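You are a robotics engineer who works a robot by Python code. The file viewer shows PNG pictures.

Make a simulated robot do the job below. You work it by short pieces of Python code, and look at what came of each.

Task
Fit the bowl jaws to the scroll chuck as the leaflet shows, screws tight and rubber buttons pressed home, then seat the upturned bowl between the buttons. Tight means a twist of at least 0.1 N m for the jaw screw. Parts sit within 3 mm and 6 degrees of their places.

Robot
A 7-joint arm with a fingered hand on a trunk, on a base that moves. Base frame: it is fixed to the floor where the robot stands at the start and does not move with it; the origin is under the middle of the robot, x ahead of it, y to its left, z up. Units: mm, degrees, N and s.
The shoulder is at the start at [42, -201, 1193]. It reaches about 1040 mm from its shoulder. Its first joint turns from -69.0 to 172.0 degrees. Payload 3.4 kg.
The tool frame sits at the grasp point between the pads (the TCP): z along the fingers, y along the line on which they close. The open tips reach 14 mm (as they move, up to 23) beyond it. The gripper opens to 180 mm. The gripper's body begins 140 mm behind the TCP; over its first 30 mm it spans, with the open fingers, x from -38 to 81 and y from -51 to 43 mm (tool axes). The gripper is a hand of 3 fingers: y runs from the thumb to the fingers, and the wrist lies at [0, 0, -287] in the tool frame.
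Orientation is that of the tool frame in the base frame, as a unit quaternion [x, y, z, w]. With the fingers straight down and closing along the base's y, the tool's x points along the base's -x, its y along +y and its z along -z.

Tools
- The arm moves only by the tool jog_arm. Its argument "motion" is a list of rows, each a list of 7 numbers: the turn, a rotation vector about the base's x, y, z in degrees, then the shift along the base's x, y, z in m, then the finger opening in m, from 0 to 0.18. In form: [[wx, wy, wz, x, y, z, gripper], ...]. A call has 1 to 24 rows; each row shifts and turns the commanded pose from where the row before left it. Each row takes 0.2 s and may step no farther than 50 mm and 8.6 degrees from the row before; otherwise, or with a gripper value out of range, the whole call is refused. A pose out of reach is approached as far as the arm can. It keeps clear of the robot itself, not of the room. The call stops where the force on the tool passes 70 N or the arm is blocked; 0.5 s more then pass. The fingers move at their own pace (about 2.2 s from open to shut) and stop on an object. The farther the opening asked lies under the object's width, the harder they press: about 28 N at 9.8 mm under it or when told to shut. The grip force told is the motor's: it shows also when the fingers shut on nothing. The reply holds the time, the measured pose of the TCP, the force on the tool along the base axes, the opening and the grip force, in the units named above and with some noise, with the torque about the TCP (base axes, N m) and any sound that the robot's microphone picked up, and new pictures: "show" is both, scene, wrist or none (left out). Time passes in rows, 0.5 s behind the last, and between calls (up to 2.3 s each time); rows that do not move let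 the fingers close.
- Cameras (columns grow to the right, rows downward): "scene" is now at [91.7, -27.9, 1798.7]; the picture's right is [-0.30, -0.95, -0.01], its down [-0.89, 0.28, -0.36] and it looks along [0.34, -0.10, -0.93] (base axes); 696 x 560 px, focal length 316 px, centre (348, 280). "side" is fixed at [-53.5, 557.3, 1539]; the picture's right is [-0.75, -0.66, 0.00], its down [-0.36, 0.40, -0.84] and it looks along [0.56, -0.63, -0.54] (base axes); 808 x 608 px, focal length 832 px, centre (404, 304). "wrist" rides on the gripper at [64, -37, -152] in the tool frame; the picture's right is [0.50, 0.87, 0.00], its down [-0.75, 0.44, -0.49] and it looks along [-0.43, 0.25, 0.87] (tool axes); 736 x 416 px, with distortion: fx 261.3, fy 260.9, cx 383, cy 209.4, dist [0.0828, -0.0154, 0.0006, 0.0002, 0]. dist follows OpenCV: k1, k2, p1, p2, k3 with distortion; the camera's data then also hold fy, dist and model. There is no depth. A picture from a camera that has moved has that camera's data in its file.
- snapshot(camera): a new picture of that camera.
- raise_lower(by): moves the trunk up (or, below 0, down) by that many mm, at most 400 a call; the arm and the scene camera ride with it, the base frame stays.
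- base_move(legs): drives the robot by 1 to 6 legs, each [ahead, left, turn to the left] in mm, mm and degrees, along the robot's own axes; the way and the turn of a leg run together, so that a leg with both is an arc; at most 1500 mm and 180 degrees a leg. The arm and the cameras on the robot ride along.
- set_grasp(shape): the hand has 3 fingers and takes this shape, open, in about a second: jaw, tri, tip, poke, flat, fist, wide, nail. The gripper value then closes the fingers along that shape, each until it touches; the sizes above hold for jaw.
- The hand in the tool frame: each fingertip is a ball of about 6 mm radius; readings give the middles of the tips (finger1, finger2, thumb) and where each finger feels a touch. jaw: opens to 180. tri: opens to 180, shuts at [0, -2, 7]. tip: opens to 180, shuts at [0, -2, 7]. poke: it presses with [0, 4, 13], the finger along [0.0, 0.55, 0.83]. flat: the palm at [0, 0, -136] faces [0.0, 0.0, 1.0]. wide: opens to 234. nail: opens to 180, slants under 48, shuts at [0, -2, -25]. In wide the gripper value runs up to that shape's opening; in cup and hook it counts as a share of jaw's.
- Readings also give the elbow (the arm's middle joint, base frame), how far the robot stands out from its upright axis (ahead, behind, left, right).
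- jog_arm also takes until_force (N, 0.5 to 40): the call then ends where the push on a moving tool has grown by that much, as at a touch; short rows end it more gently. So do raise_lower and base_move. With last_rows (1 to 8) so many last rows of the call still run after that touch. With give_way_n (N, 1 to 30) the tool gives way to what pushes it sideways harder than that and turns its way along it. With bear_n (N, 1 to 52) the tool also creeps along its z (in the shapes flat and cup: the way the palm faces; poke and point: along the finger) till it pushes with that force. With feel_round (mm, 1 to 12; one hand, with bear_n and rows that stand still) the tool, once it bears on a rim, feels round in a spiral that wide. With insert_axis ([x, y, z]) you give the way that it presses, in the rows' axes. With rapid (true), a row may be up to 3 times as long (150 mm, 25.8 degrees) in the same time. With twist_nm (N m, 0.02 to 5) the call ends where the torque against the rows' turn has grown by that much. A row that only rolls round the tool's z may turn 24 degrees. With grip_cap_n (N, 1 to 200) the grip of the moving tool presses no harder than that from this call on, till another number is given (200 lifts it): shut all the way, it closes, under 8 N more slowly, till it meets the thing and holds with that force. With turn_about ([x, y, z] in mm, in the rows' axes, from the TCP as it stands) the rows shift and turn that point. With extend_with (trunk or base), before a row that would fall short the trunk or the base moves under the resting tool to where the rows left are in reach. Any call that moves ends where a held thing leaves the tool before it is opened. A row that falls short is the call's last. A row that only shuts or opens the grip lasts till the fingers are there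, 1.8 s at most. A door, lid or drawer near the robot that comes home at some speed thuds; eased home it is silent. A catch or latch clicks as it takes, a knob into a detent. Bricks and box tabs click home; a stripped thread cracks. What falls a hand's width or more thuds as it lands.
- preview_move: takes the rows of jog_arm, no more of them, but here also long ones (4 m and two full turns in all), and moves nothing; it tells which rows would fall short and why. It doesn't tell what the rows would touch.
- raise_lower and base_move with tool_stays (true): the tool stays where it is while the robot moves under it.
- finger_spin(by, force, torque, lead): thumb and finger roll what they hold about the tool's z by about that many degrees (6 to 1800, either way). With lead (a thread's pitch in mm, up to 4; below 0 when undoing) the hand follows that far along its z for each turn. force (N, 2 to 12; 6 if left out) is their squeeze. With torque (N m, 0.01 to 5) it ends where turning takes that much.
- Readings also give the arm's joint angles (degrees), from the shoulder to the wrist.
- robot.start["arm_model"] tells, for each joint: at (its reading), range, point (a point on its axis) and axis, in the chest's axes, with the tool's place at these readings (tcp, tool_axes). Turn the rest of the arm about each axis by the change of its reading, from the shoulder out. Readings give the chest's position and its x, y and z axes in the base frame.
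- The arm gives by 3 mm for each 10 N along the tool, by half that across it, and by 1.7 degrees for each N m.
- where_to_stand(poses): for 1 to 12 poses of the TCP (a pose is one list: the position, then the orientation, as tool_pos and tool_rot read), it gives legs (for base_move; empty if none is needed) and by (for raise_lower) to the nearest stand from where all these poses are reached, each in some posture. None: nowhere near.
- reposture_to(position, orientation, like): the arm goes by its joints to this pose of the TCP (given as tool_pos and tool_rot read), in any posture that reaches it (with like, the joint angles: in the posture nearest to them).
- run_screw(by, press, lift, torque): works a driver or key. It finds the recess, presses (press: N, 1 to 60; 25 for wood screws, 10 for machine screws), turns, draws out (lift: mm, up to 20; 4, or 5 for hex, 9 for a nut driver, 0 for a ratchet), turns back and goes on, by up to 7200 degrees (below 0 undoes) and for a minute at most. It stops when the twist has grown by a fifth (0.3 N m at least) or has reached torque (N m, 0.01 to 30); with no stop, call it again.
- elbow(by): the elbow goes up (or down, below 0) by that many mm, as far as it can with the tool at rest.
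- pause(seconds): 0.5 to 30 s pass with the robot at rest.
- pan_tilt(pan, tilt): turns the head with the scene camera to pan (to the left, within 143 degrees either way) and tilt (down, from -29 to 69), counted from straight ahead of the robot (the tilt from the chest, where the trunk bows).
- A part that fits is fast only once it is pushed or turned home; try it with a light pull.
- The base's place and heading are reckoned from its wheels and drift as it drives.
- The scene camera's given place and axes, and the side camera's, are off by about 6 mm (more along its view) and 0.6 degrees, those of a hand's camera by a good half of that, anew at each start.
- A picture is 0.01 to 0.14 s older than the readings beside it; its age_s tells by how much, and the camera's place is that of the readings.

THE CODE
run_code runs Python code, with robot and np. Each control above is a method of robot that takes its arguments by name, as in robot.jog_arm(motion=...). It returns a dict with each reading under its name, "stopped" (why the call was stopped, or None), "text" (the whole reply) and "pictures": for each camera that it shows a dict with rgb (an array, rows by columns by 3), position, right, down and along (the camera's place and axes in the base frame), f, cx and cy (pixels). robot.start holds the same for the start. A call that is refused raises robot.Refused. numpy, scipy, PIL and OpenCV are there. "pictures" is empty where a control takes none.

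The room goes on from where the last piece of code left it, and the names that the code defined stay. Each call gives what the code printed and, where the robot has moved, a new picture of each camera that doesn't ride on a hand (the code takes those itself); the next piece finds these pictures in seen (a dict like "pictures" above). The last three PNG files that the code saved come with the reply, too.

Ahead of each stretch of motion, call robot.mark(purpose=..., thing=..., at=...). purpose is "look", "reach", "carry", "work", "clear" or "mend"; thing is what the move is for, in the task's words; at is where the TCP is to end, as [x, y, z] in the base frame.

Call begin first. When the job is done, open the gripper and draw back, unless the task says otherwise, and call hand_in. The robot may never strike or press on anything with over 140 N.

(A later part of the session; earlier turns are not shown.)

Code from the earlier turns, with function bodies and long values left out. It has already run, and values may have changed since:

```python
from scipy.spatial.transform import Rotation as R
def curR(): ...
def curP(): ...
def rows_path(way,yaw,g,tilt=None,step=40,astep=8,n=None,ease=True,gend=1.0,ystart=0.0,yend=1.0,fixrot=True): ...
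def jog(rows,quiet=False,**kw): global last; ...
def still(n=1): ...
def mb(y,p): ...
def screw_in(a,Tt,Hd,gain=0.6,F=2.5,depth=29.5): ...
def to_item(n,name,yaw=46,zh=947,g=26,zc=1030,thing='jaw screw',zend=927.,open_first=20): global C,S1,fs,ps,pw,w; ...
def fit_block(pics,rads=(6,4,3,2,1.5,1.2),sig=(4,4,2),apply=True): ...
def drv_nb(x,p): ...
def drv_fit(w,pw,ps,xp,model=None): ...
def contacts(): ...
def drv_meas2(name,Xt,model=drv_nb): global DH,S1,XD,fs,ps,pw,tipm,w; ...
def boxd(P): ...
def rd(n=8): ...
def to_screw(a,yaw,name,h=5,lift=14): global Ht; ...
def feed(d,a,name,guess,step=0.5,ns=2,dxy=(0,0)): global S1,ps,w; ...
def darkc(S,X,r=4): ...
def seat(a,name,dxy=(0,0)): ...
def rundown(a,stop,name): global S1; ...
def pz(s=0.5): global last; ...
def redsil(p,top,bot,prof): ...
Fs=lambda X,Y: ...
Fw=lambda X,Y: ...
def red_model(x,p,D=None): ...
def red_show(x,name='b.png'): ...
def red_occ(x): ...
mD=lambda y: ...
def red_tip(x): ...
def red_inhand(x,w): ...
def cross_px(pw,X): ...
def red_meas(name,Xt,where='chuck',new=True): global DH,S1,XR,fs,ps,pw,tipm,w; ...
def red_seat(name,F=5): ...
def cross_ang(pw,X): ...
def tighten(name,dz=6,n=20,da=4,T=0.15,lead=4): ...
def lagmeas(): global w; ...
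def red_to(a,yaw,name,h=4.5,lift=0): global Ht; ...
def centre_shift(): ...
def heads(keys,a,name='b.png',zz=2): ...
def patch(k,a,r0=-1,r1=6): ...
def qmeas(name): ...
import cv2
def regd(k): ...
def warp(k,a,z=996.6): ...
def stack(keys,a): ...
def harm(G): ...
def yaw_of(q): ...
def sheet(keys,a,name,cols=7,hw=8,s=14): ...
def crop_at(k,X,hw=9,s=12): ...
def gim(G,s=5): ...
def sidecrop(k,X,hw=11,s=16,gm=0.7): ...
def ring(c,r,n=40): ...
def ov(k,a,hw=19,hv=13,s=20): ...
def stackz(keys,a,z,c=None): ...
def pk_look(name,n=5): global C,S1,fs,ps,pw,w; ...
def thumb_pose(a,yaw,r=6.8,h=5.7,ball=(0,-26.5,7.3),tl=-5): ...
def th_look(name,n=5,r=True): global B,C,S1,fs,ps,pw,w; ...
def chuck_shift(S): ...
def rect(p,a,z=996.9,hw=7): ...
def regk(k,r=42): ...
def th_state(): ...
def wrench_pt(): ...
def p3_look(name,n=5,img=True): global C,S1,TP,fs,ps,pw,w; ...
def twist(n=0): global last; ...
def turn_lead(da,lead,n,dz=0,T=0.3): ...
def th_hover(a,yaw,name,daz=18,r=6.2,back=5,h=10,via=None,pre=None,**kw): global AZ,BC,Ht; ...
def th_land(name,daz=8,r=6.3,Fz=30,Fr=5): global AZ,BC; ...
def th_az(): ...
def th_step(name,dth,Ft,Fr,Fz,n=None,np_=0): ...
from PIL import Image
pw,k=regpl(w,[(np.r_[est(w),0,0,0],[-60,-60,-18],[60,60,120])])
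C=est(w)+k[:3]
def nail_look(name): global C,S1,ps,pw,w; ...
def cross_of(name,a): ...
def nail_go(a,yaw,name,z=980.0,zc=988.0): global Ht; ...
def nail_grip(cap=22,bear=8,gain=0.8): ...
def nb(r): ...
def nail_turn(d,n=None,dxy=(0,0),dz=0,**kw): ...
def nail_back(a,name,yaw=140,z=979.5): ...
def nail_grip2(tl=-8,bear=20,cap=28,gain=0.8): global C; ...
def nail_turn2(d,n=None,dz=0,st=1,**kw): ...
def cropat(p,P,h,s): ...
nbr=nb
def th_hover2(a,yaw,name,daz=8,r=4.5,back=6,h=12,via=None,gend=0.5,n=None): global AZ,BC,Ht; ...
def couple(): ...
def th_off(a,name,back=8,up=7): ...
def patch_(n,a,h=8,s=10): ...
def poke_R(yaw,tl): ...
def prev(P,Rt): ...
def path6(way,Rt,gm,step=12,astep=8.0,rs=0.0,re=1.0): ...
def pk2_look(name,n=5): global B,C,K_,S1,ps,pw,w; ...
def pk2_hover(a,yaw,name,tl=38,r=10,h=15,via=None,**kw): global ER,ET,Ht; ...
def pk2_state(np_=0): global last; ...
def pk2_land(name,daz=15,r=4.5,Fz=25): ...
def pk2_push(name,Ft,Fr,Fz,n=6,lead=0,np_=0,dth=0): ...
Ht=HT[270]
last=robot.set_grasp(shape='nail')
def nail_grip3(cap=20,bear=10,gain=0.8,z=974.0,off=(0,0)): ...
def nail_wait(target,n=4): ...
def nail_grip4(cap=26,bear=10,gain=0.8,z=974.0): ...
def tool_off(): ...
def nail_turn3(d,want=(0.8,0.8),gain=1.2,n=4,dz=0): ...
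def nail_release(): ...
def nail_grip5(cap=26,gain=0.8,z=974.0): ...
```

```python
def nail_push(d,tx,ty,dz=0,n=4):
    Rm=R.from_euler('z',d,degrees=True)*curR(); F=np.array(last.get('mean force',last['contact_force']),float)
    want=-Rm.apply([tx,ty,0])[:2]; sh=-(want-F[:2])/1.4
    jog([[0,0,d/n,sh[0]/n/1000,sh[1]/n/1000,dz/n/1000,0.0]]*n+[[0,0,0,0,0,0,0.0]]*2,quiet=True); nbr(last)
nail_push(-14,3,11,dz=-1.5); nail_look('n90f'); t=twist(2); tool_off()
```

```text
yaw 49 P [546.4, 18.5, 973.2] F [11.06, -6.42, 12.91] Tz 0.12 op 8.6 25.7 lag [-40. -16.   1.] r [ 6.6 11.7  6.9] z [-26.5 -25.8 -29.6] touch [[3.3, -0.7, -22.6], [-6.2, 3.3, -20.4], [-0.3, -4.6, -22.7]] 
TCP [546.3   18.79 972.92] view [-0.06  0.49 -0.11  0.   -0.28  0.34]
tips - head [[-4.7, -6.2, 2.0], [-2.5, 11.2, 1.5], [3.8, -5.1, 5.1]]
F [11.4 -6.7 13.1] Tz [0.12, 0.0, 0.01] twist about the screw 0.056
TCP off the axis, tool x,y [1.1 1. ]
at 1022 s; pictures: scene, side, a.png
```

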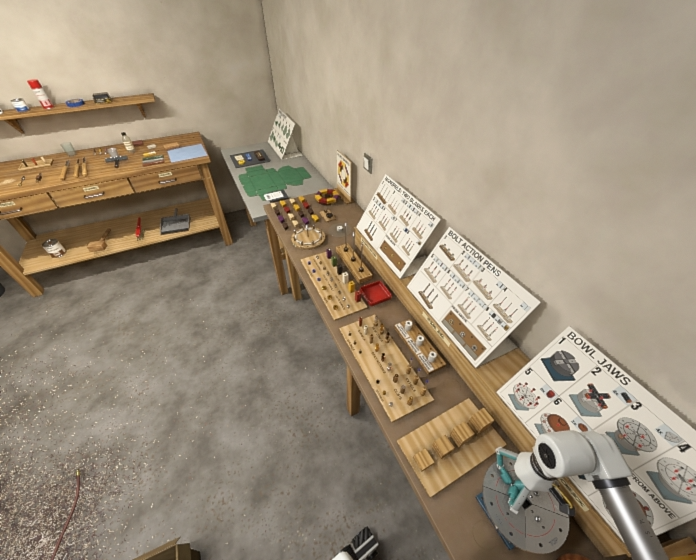

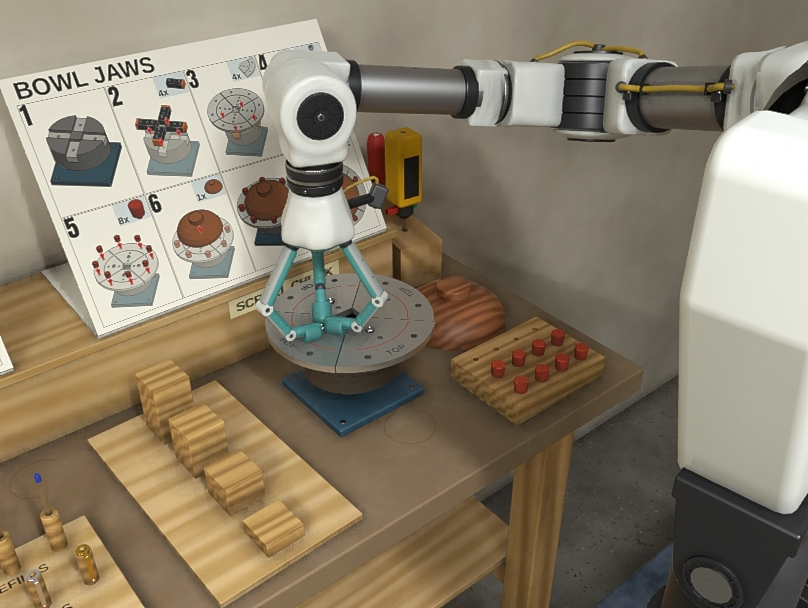

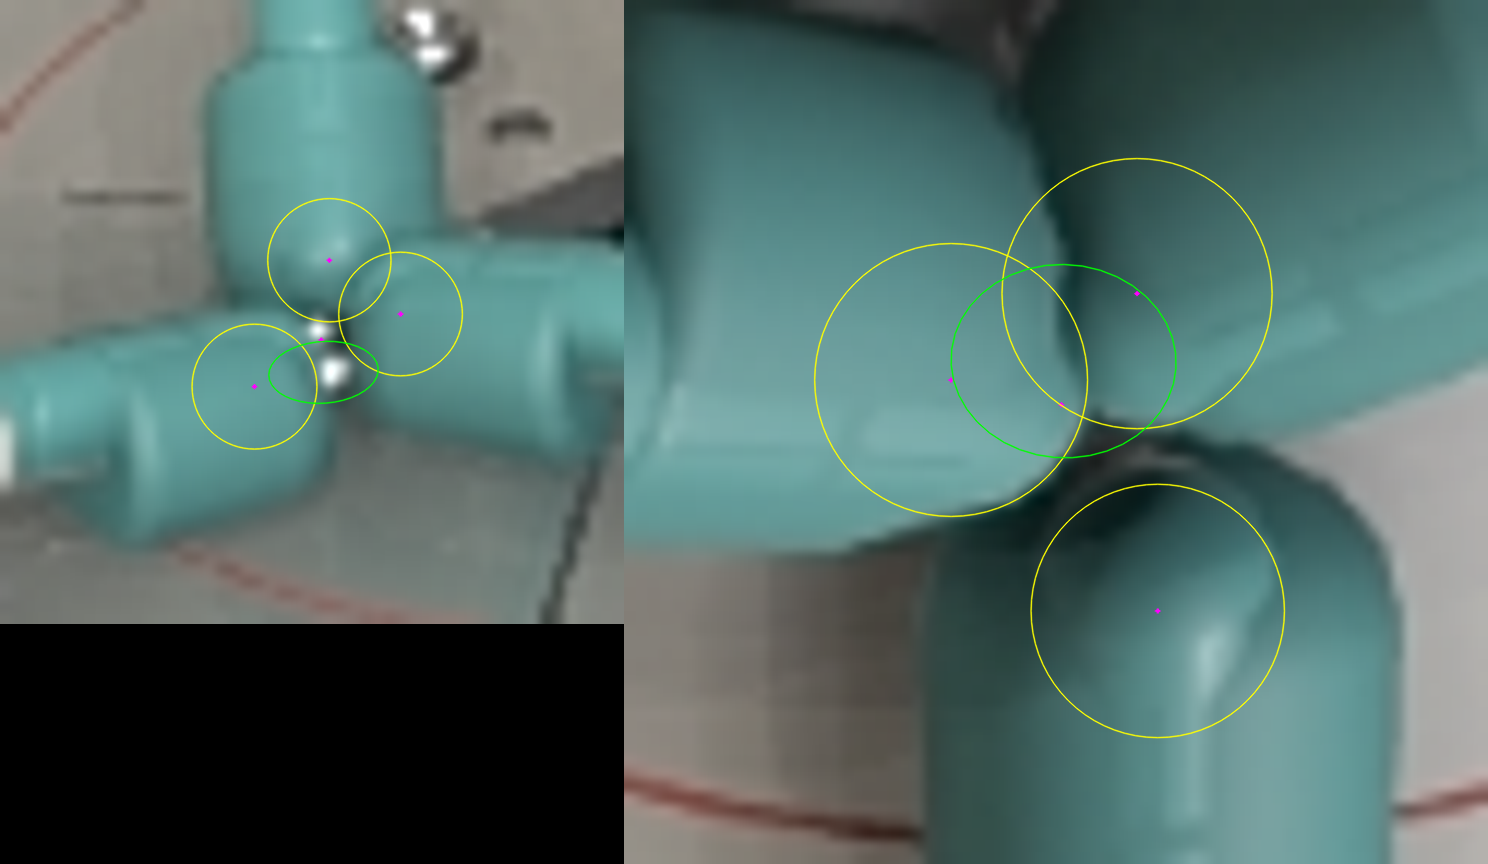

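```python
nail_release()
jog(rows_path([np.r_[Ht[:2],981]],112,22,astep=8.3)+still(1),quiet=True); nail_look('n90g'); print('cross',harm(rect(pw,90)))
def nail_grip6(cap=26,gain=0.8,z=974.0,pre=21):
    e=Ht[:2]-C[:2]; dz=z-C[2]
    robot.mark(purpose='work',thing='jaw screw: tighten with the fingertips',at=[float(Ht[0]),float(Ht[1]),972.5])
    jog([[0,0,0,e[0]*gain/1000,e[1]*gain/1000,dz*.5/1000,0.022],[0,0,0,0,0,dz*.35/1000,0.022],[0,0,0,0,0,dz*.15/1000-0.003,0.022]],quiet=True); nbr(last)
    jog([[0,0,0,0,0,0,0.0]]*6,grip_cap_n=9,bear_n=10,quiet=True); nbr(last)
    jog([[0,0,pre/3,0,0,-0.001,0.0]]*3+[[0,0,0,0,0,0,0.0]],quiet=True); nbr(last)
    jog([[0,0,0,0,0,0,0.0]]*2,grip_cap_n=cap,quiet=True); nbr(last)
    if last['finger_force']>7: nail_wait(cap,3)
nail_grip6(); nail_look('n90h'); tool_off()
tiles=[]
for nm,a in [('nail1',90),('nail5',90),('n90a',90),('n90g',90),('n0a',0),('n0c',0),('n90a',0),('n90g',0)]:
    G=cross_of(nm,a); G=G/np.percentile(G,97); t=cv2.resize(np.clip(G*250,0,255).astype(np.uint8),(380,380),interpolation=cv2.INTER_CUBIC)
    t[190,::8]=0; t[::8,190]=0; tiles.append(t)
Image.fromarray(np.vstack([np.hstack(tiles[:4]),np.hstack(tiles[4:8])])).save('b.png')
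```

```text
TCP [547.45  19.23 979.41] view [ 0.33 -0.42  0.16  0.01  0.14  0.05]
tips - head [[-2.6, -16.4, 6.7], [-14.3, 10.5, 6.9], [16.2, 6.9, 6.8]]
cross (np.float64(-2.2), np.float64(0.087))
yaw 112 P [548.7, 18.7, 975.3] F [0.7, 0.0, 5.4] Tz -0.01 op 22.4 0.1 lag [-1. -1. -0.] r [16.7 17.2 16.6] z [-24.7 -25.  -26.4] touch [None, [-12.6, 8.7, -18.5], [0.7, -16.2, -17.8]] 
yaw 112 P [546.6, 19.7, 972.1] F [-0.1, 0.52, 8.92] Tz 0.02 op 9.7 9.3 lag [-3.  2.  2.] r [9.5 9.1 7. ] z [-25.9 -26.2 -28. ] touch [[5.9, 1.4, -21.1], [-6.2, 2.2, -21.2], [0.0, -6.3, -22.6]] 
yaw 133 P [546.8, 19.5, 971.8] F [-0.4, -1.2, 13.7] Tz -0.05 op 10.6 9.3 lag [ 4. 14.  3.] r [9.6 9.4 7.3] z [-27.4 -27.2 -29. ] touch [[4.8, 3.8, -22.6], [-5.4, 4.8, -20.9], [-0.2, -6.0, -23.9]] 
yaw 133 P [547.2, 20.9, 972.3] F [-0.03, -0.72, 13.68] Tz -0.12 op 10.4 26.5 lag [ 4. 14.  3.] r [9.6 9.4 7.3] z [-27.4 -27.2 -29. ] touch [[6.4, 2.4, -21.7], [-6.3, 3.2, -20.4], [1.2, -5.4, -23.1]] 
TCP [547.33  20.69 972.15] view [ 0.13  0.13 -0.09 -0.11  0.06  0.39]
tips - head [[0.9, -7.8, 2.1], [-8.5, 6.5, 2.0], [5.1, 6.3, 3.8]]
TCP off the axis, tool x,y [-1.6 -0.8]
nail1 90 (np.float64(6.3), np.float64(0.022))
nail5 90 (np.float64(-6.2), np.float64(0.06))
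n90a 90 (np.float64(6.6), np.float64(0.038))
n90g 90 (np.float64(-2.2), np.float64(0.087))
n0a 0 (np.float64(0.3), np.float64(0.029))
n0c 0 (np.float64(5.5), np.float64(0.118))
n90a 0 (np.float64(-4.0), np.float64(0.081))
n90g 0 (np.float64(0.3), np.float64(0.029))
at 1030 s; pictures: scene, side, a.png, b.png
```

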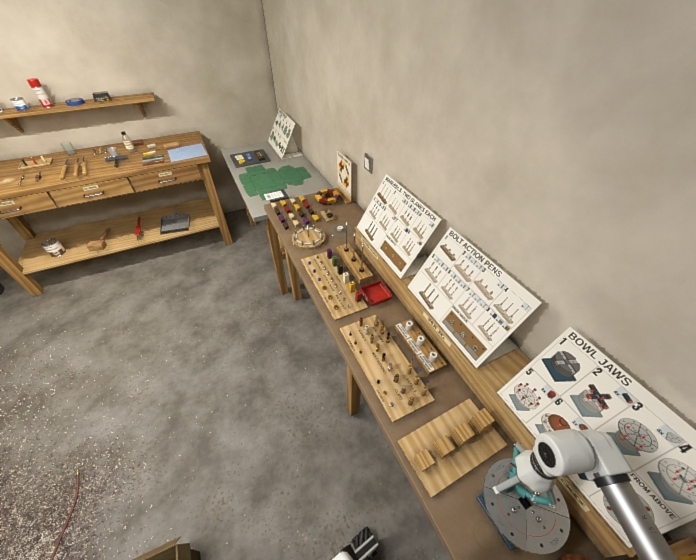

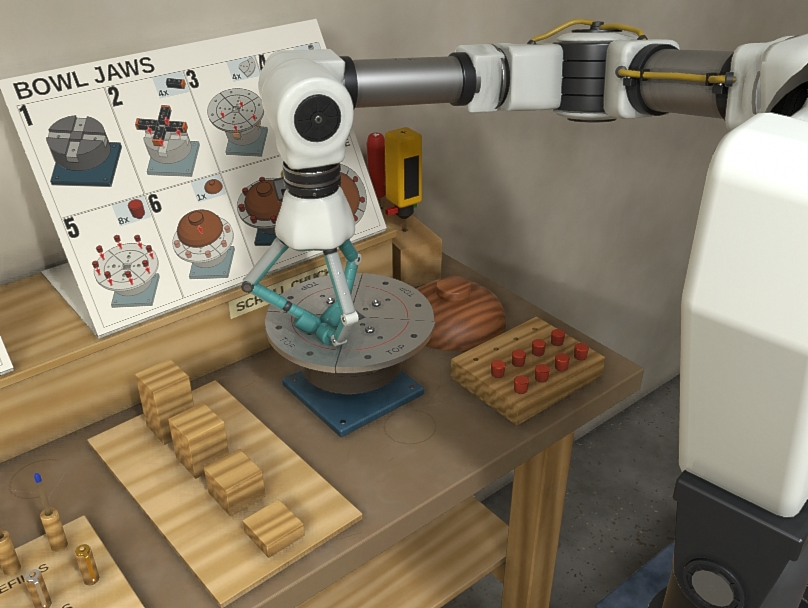

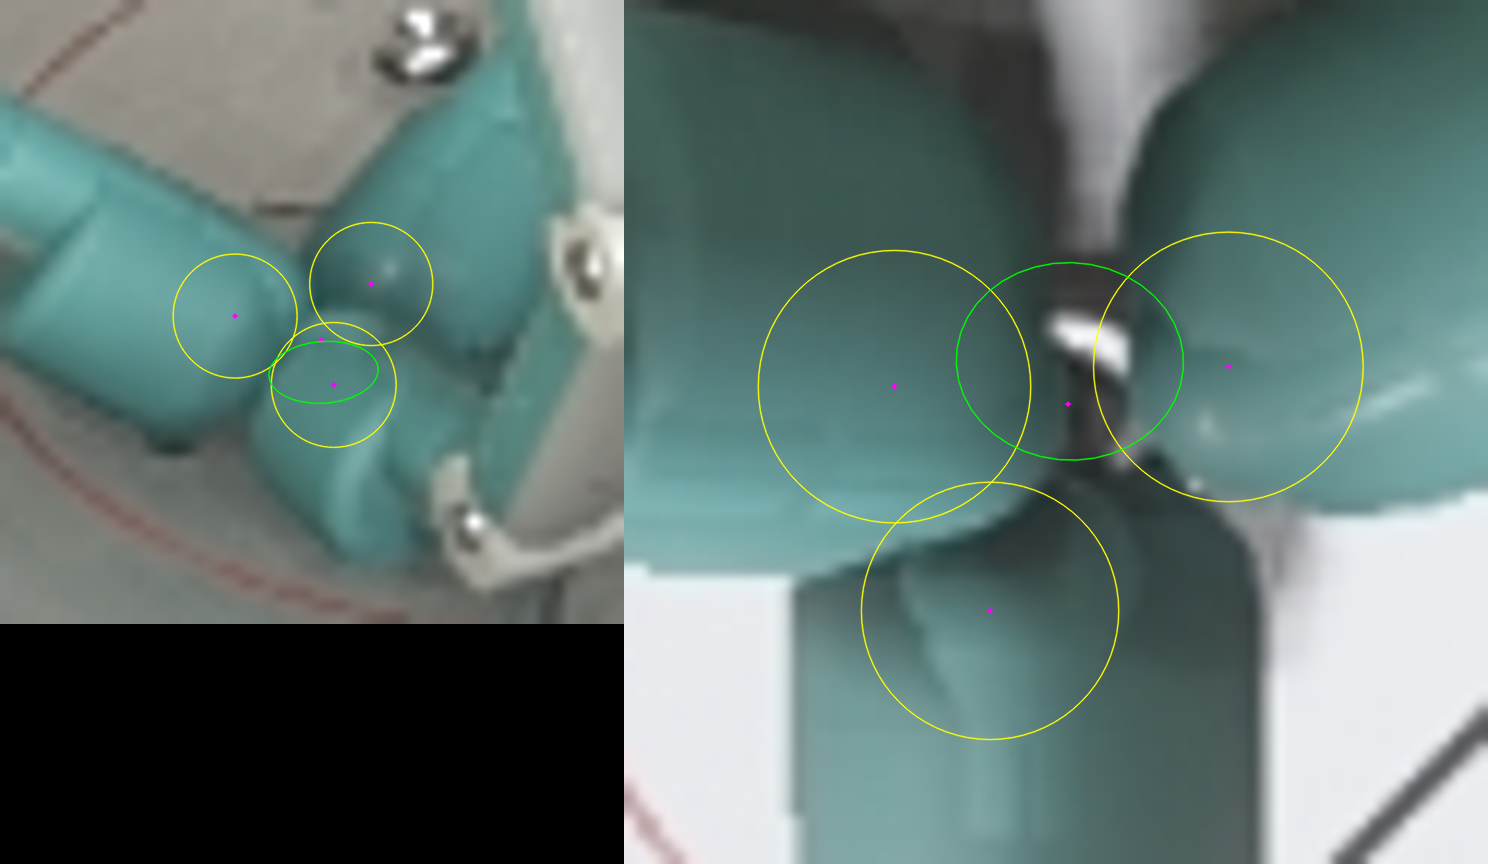

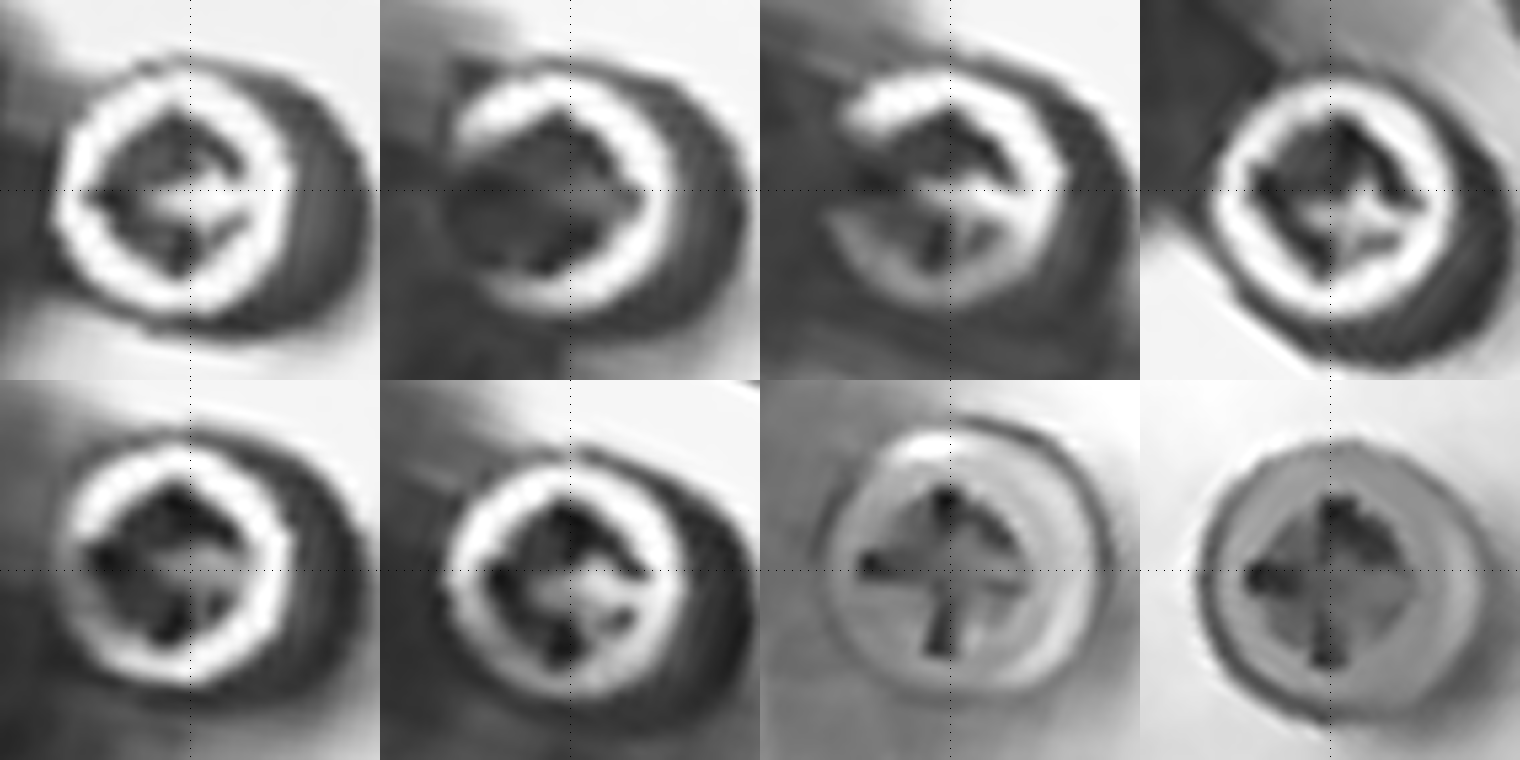

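```python
nail_turn3(-30,gain=1.2,dz=2.0); nail_look('n90i'); t=twist(1)
nail_turn3(-16,gain=0.8,n=3); nail_look('n90j'); t=twist(2); tool_off()
```

```text
TCP off the axis, tool x,y [-1.6 -0.8]
yaw 104 P [546.5, 20.5, 971.4] F [1.04, 8.74, 8.83] Tz 0.08 op 10.1 26.5 lag [-11.  -7.   3.] r [10.5  7.4  7.3] z [-27.6 -27.1 -29. ] touch [[6.4, 2.2, -21.2], [-3.3, 3.6, -22.7], [2.2, -4.7, -23.4]] 
TCP [547.55  21.2  971.71] view [ 0.94  0.74  0.13 -0.12  0.24  0.19]
tips - head [[-1.4, -8.1, 1.9], [-6.0, 7.0, 1.4], [6.8, 3.6, 3.3]]
F [1.4 9.2 9.1] Tz [0.08, 0.1] twist about the screw 0.085
TCP off the axis, tool x,y [-2.2 -0.3]
yaw 87 P [546.3, 17.0, 974.5] F [1.86, 10.03, 9.98] Tz 0.06 op 9.0 5.1 lag [-13.  -2.   3.] r [ 8.2 10.2  7.3] z [-26.1 -25.9 -29. ] touch [[2.2, 1.0, -20.8], [-5.6, 3.4, -22.4], [-1.2, -5.7, -22.5]] 
TCP [546.18  17.77 974.16] view [-0.43  0.85 -0.43 -0.17 -0.46  0.37]
tips - head [[-4.6, -8.9, 2.8], [-6.8, 7.7, 2.6], [5.4, -2.0, 5.8]]
F [ 1.7  7.8 10.1] Tz [0.06, 0.01, 0.02] twist about the screw 0.019
TCP off the axis, tool x,y [1.3 1.6]
at 1035 s; pictures: scene, side, a.png
```

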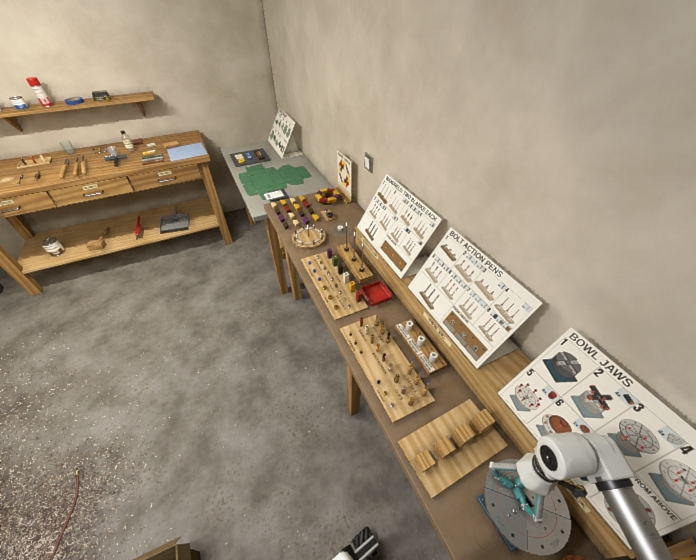

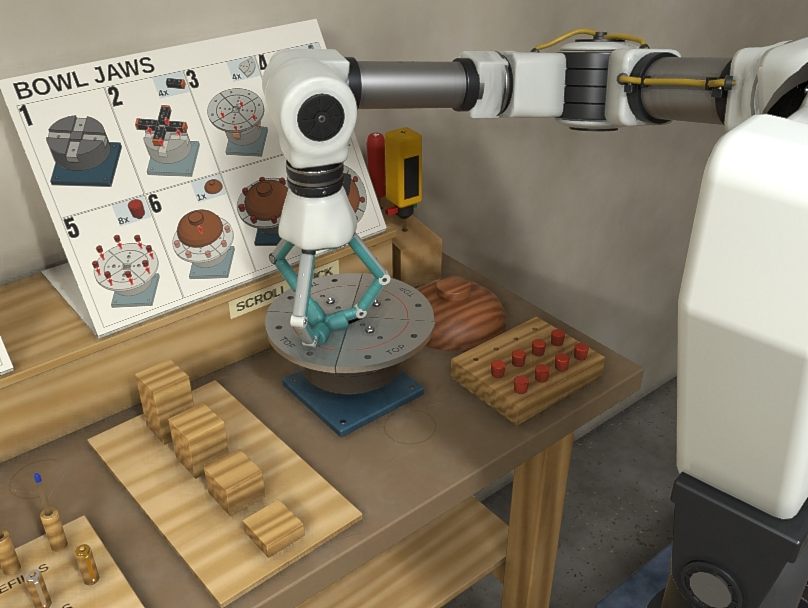

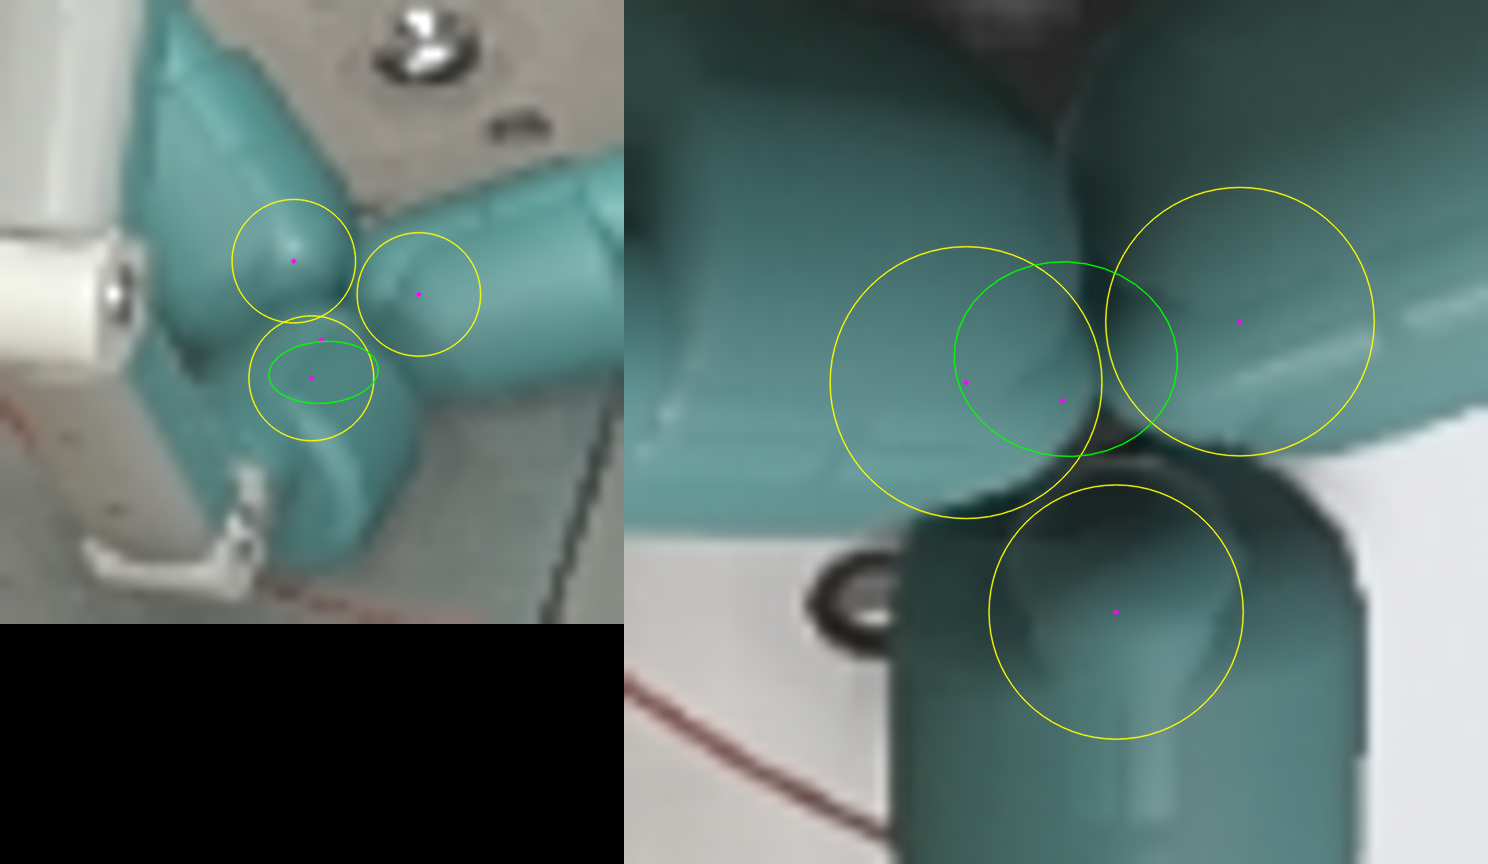

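```python
F=np.array(last.get('mean force',last['contact_force']),float); print(F)
nail_turn(-8,n=3,dz=-4.0,dxy=F[:2]/1.5*0.5); nail_wait(26,2); nail_look('n90k'); tool_off()
```

```text
[ 2.    6.61 10.28]
yaw 79 P [549.3, 17.5, 972.0] F [-0.88, -3.38, 18.5] Tz 0.02 op 10.6 4.7 lag [-10. -13.   1.] r [ 8.6 11.8  7.4] z [-27.4 -26.5 -30.4] touch [[2.8, 2.6, -21.6], [-5.3, 3.8, -22.6], [-0.8, -4.9, -24.6]] 
yaw 79 P [549.4, 17.6, 972.0] F [-1.53, -4.57, 18.34] Tz 0.03 op 10.6 4.6 lag [-10. -13.   1.] r [ 8.6 11.8  7.4] z [-27.4 -26.5 -30.4] touch [[2.6, 1.9, -22.8], [-5.0, 4.1, -23.3], [-0.7, -5.7, -24.4]] 
yaw 79 P [549.4, 17.7, 971.9] F [-1.37, -4.83, 18.07] Tz 0.02 op 10.7 4.8 lag [-10. -13.   1.] r [ 8.6 11.8  7.4] z [-27.4 -26.5 -30.4] touch [[2.6, 2.4, -21.9], [-5.4, 4.6, -22.8], [-0.5, -4.8, -23.9]] 
TCP [547.91  19.26 972.36] view [-1.26  1.55  0.12 -0.48 -0.38  0.42]
tips - head [[-4.7, -7.2, 2.3], [-6.5, 10.2, 1.4], [7.0, -1.3, 5.4]]
TCP off the axis, tool x,y [-0.3 -0.1]
at 1037 s; pictures: scene, side, a.png
```

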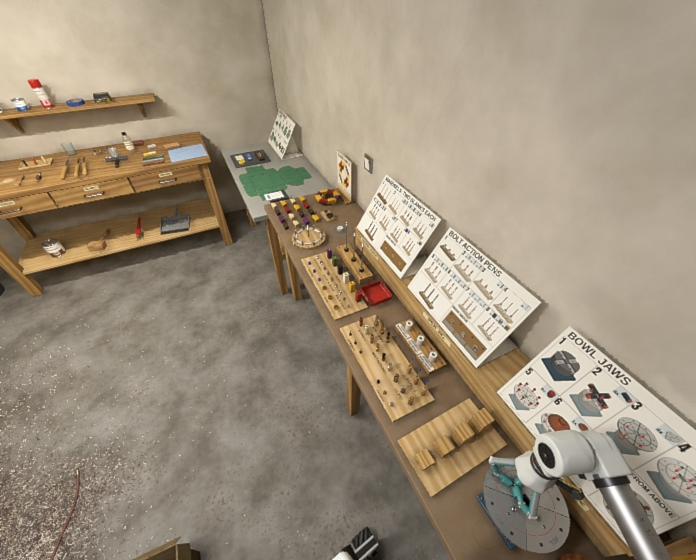

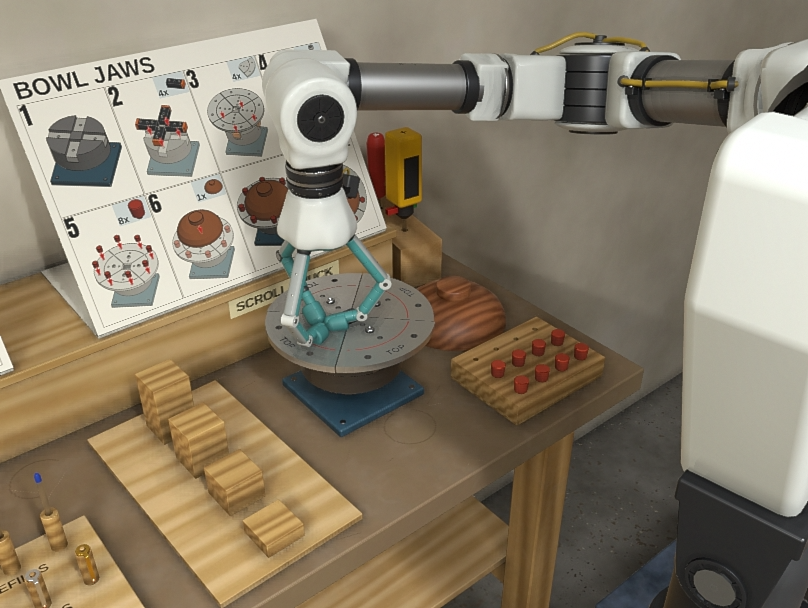

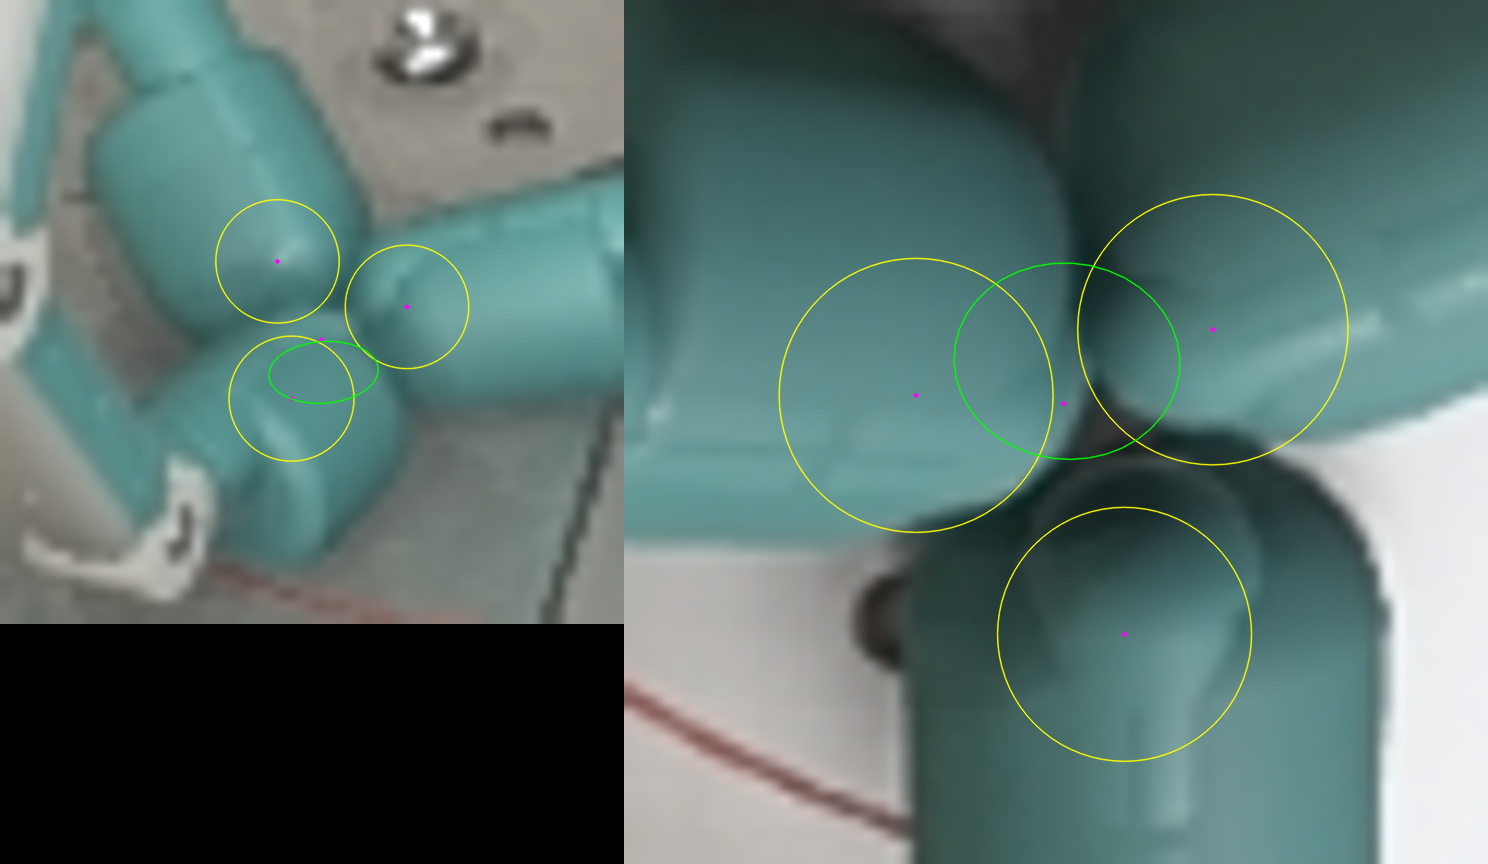

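```python
nail_release()
jog(rows_path([np.r_[Ht[:2],981]],135,22,astep=8.3)+still(1),quiet=True); nail_look('n90l'); print('cross',harm(rect(pw,90)))
def nail_grip7(cap=26,gain=0.8,z=974.0,off=(0.3,1.0)):
    e=Ht[:2]+curR().apply([off[0],off[1],0])[:2]-C[:2]; dz=z-C[2]
    robot.mark(purpose='work',thing='jaw screw: tighten with the fingertips',at=[float(Ht[0]),float(Ht[1]),972.5])
    jog([[0,0,0,e[0]*gain/1000,e[1]*gain/1000,dz*.5/1000,0.022],[0,0,0,0,0,dz*.35/1000,0.022],[0,0,0,0,0,dz*.15/1000-0.004,0.022]],quiet=True); nbr(last)
    jog([[0,0,0,0,0,0,0.0]]*6,grip_cap_n=9,bear_n=11,quiet=True); nbr(last)
    for i in range(3):
        if last['finger_force']>7 and curP()[2]<973.6: break
        nail_turn(-9,n=2,dz=-1.5 if last['mean force'][2]<15 else 0)
    jog([[0,0,0,0,0,0,0.0]]*2,grip_cap_n=cap,quiet=True); nbr(last)
    if last['finger_force']>7: nail_wait(cap,3)
nail_grip7(); nail_look('n90m'); tool_off()
```

```text
TCP [547.5   18.85 980.67] view [-0.76  1.24  0.77 -0.02  0.07  0.45]
tips - head [[4.6, -16.3, 6.7], [-17.6, 3.9, 7.7], [12.9, 13.2, 8.4]]
cross (np.float64(-3.9), np.float64(0.024))
yaw 134 P [548.2, 17.5, 974.6] F [2.0, -0.6, 9.1] Tz 0.02 op 22.5 0.1 lag [ 2. -4.  2.] r [17.9 16.7 17.4] z [-25.3 -25.  -26.6] touch [[14.9, 9.2, -19.5], [-13.7, 7.9, -18.6], [-0.9, -15.6, -19.1]] 
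yaw 135 P [546.2, 18.2, 972.7] F [0.93, 1.05, 9.73] Tz -0.02 op 10.0 5.2 lag [-4. -1.  4.] r [8.4 9.8 9.3] z [-25.6 -26.1 -27.7] touch [[4.5, 1.8, -21.8], [-5.8, 2.7, -21.2], [-0.1, -7.4, -21.7]] 
yaw 126 P [546.0, 18.6, 972.2] F [-0.78, -0.18, 13.81] Tz 0.06 op 10.6 5.5 lag [-8. -7.  6.] r [9.8 9.4 8.3] z [-27.3 -27.7 -27.8] touch [[5.6, 2.8, -21.7], [-7.1, 4.6, -21.9], [0.3, -5.7, -23.2]] 
yaw 117 P [546.3, 18.7, 972.6] F [0.37, 0.13, 15.85] Tz 0.07 op 10.9 4.8 lag [-7. -9. -1.] r [ 9.5 10.9  8.2] z [-27.4 -27.1 -28.5] touch [[5.8, 2.6, -22.2], [-6.4, 4.1, -22.3], [-0.1, -6.6, -22.4]] 
yaw 108 P [546.1, 18.7, 972.6] F [-1.02, 0.05, 14.32] Tz 0.04 op 11.1 5.2 lag [-2. -9. -3.] r [ 9.2 10.9  8.8] z [-26.9 -27.1 -27.8] touch [[6.6, 3.9, -21.8], [-6.8, 4.0, -22.0], [0.8, -6.4, -23.6]] 
yaw 108 P [546.1, 18.7, 972.6] F [-2.03, -0.38, 14.48] Tz 0.06 op 11.0 5.4 lag [-2. -9. -3.] r [ 9.2 10.9  8.8] z [-26.9 -27.1 -27.8] touch [[6.0, 3.6, -22.0], [-8.0, 4.9, -21.6], [0.4, -6.4, -24.2]] 
TCP [546.5   18.2  972.34] view [-0.06 -0.52 -0.37  0.32  0.02  0.45]
tips - head [[-2.8, -9.9, 1.8], [-10.3, 5.0, 2.1], [7.1, 2.3, 2.7]]
TCP off the axis, tool x,y [0.4 1.5]
at 1046 s; pictures: scene, side, a.png
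```

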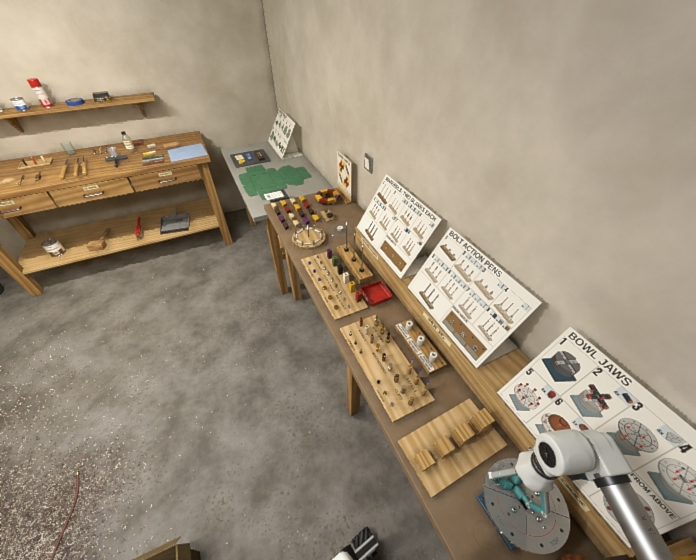

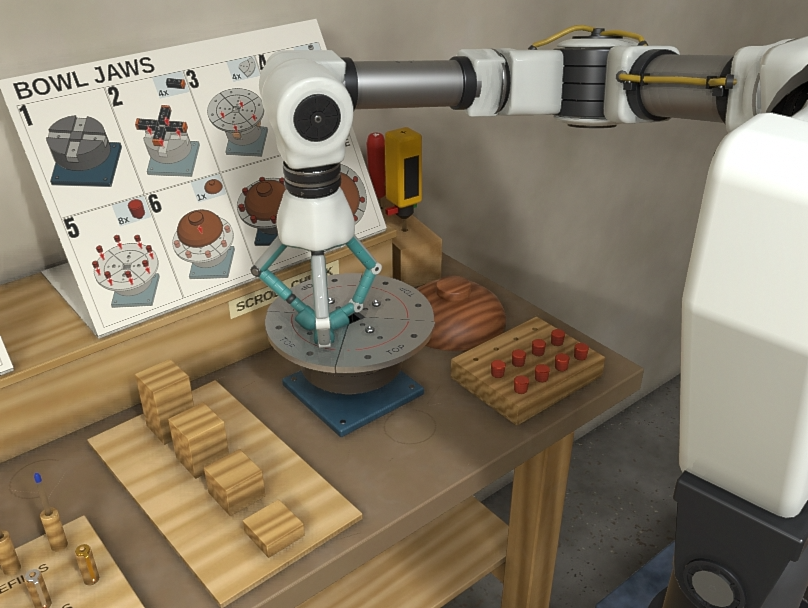

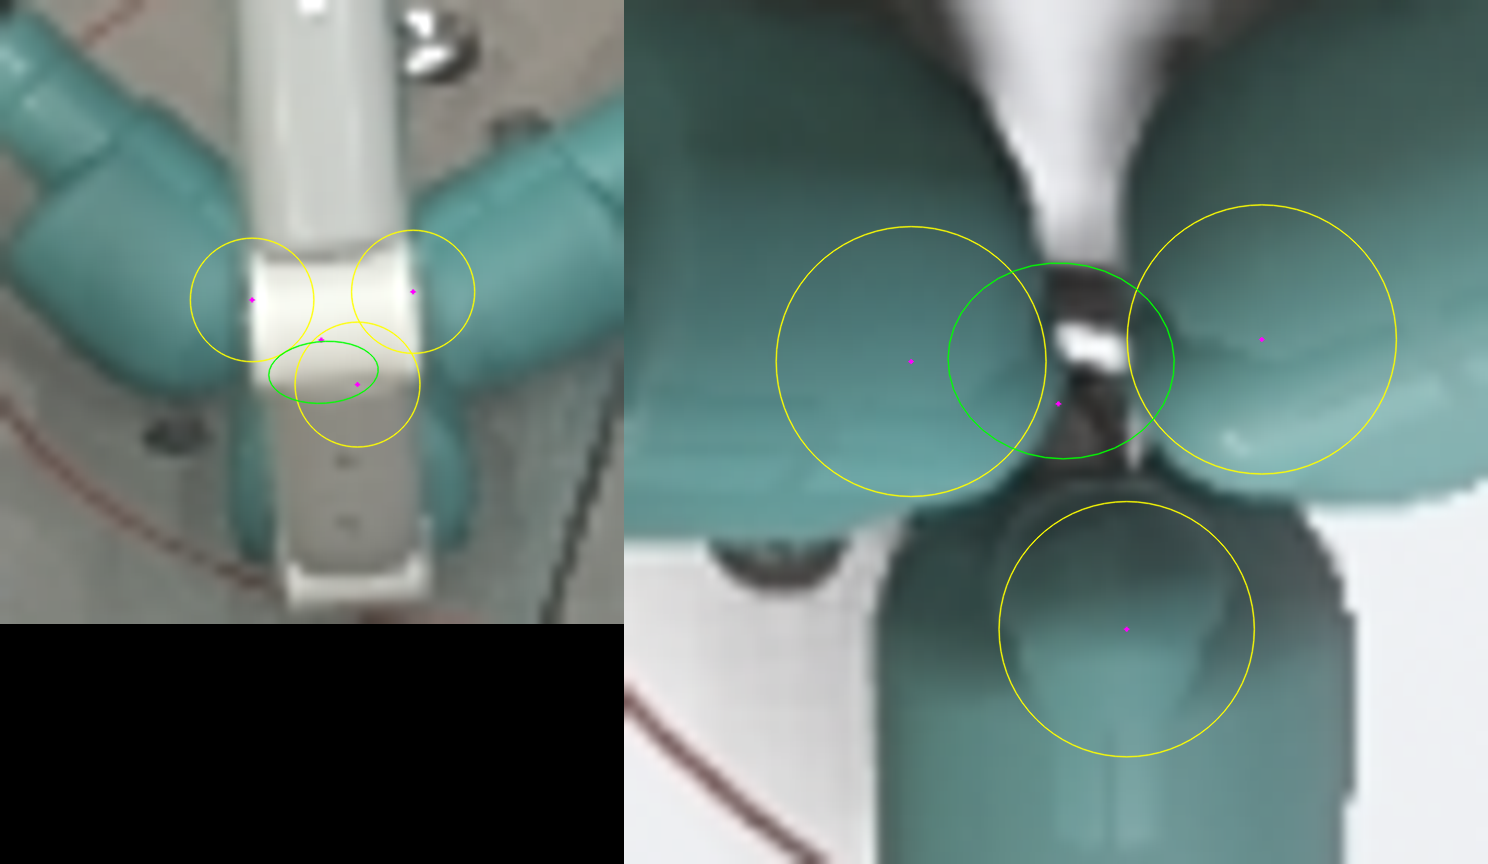

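```python
for i in range(3):
    if last['finger_force']>7: break
    nail_turn(-12,n=2,dz=1.5 if i==0 else 0)
if last['finger_force']>7: nail_wait(26,3)
nail_look('n90n'); tool_off()
```

```text
yaw 96 P [547.6, 18.1, 973.3] F [-0.47, 1.59, 12.4] Tz 0.05 op 10.5 5.2 lag [ 8.  1. -3.] r [ 9.4 10.   8.8] z [-27.4 -26.7 -27.8] touch [[4.6, 3.5, -22.1], [-6.6, 3.5, -21.9], [1.1, -5.6, -24.5]] 
yaw 84 P [544.9, 19.0, 971.6] F [0.53, 0.06, 13.2] Tz 0.0 op 10.4 11.9 lag [-2.  1. -3.] r [ 8.  10.   8.8] z [-26.9 -26.7 -27.8] touch [[4.8, 2.5, -22.4], [-5.9, 2.2, -20.4], [0.5, -7.5, -24.2]] 
yaw 84 P [545.0, 18.9, 971.4] F [0.9, 0.57, 12.02] Tz 0.0 op 10.5 18.9 lag [-2.  1. -4.] r [ 8.  10.   7.9] z [-26.9 -26.7 -28.7] touch [[5.3, 1.8, -21.7], [-6.9, 2.0, -20.9], [-1.8, -6.7, -22.6]] 
yaw 84 P [545.0, 18.9, 971.4] F [1.23, 0.69, 12.32] Tz 0.04 op 10.2 26.4 lag [-2.  1. -4.] r [ 8.  10.   7.9] z [-26.9 -26.7 -28.7] touch [[4.8, 2.4, -20.6], [-6.8, 1.9, -22.5], [-1.0, -6.2, -23.3]] 
TCP [545.61  20.06 971.82] view [ 0.32  1.37  0.05 -0.14 -0.12  0.45]
tips - head [[-6.5, -5.6, 1.3], [-6.0, 10.1, 1.2], [5.9, 0.8, 3.1]]
TCP off the axis, tool x,y [-0.8  2.3]
at 1050 s; pictures: scene, side, a.png
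```

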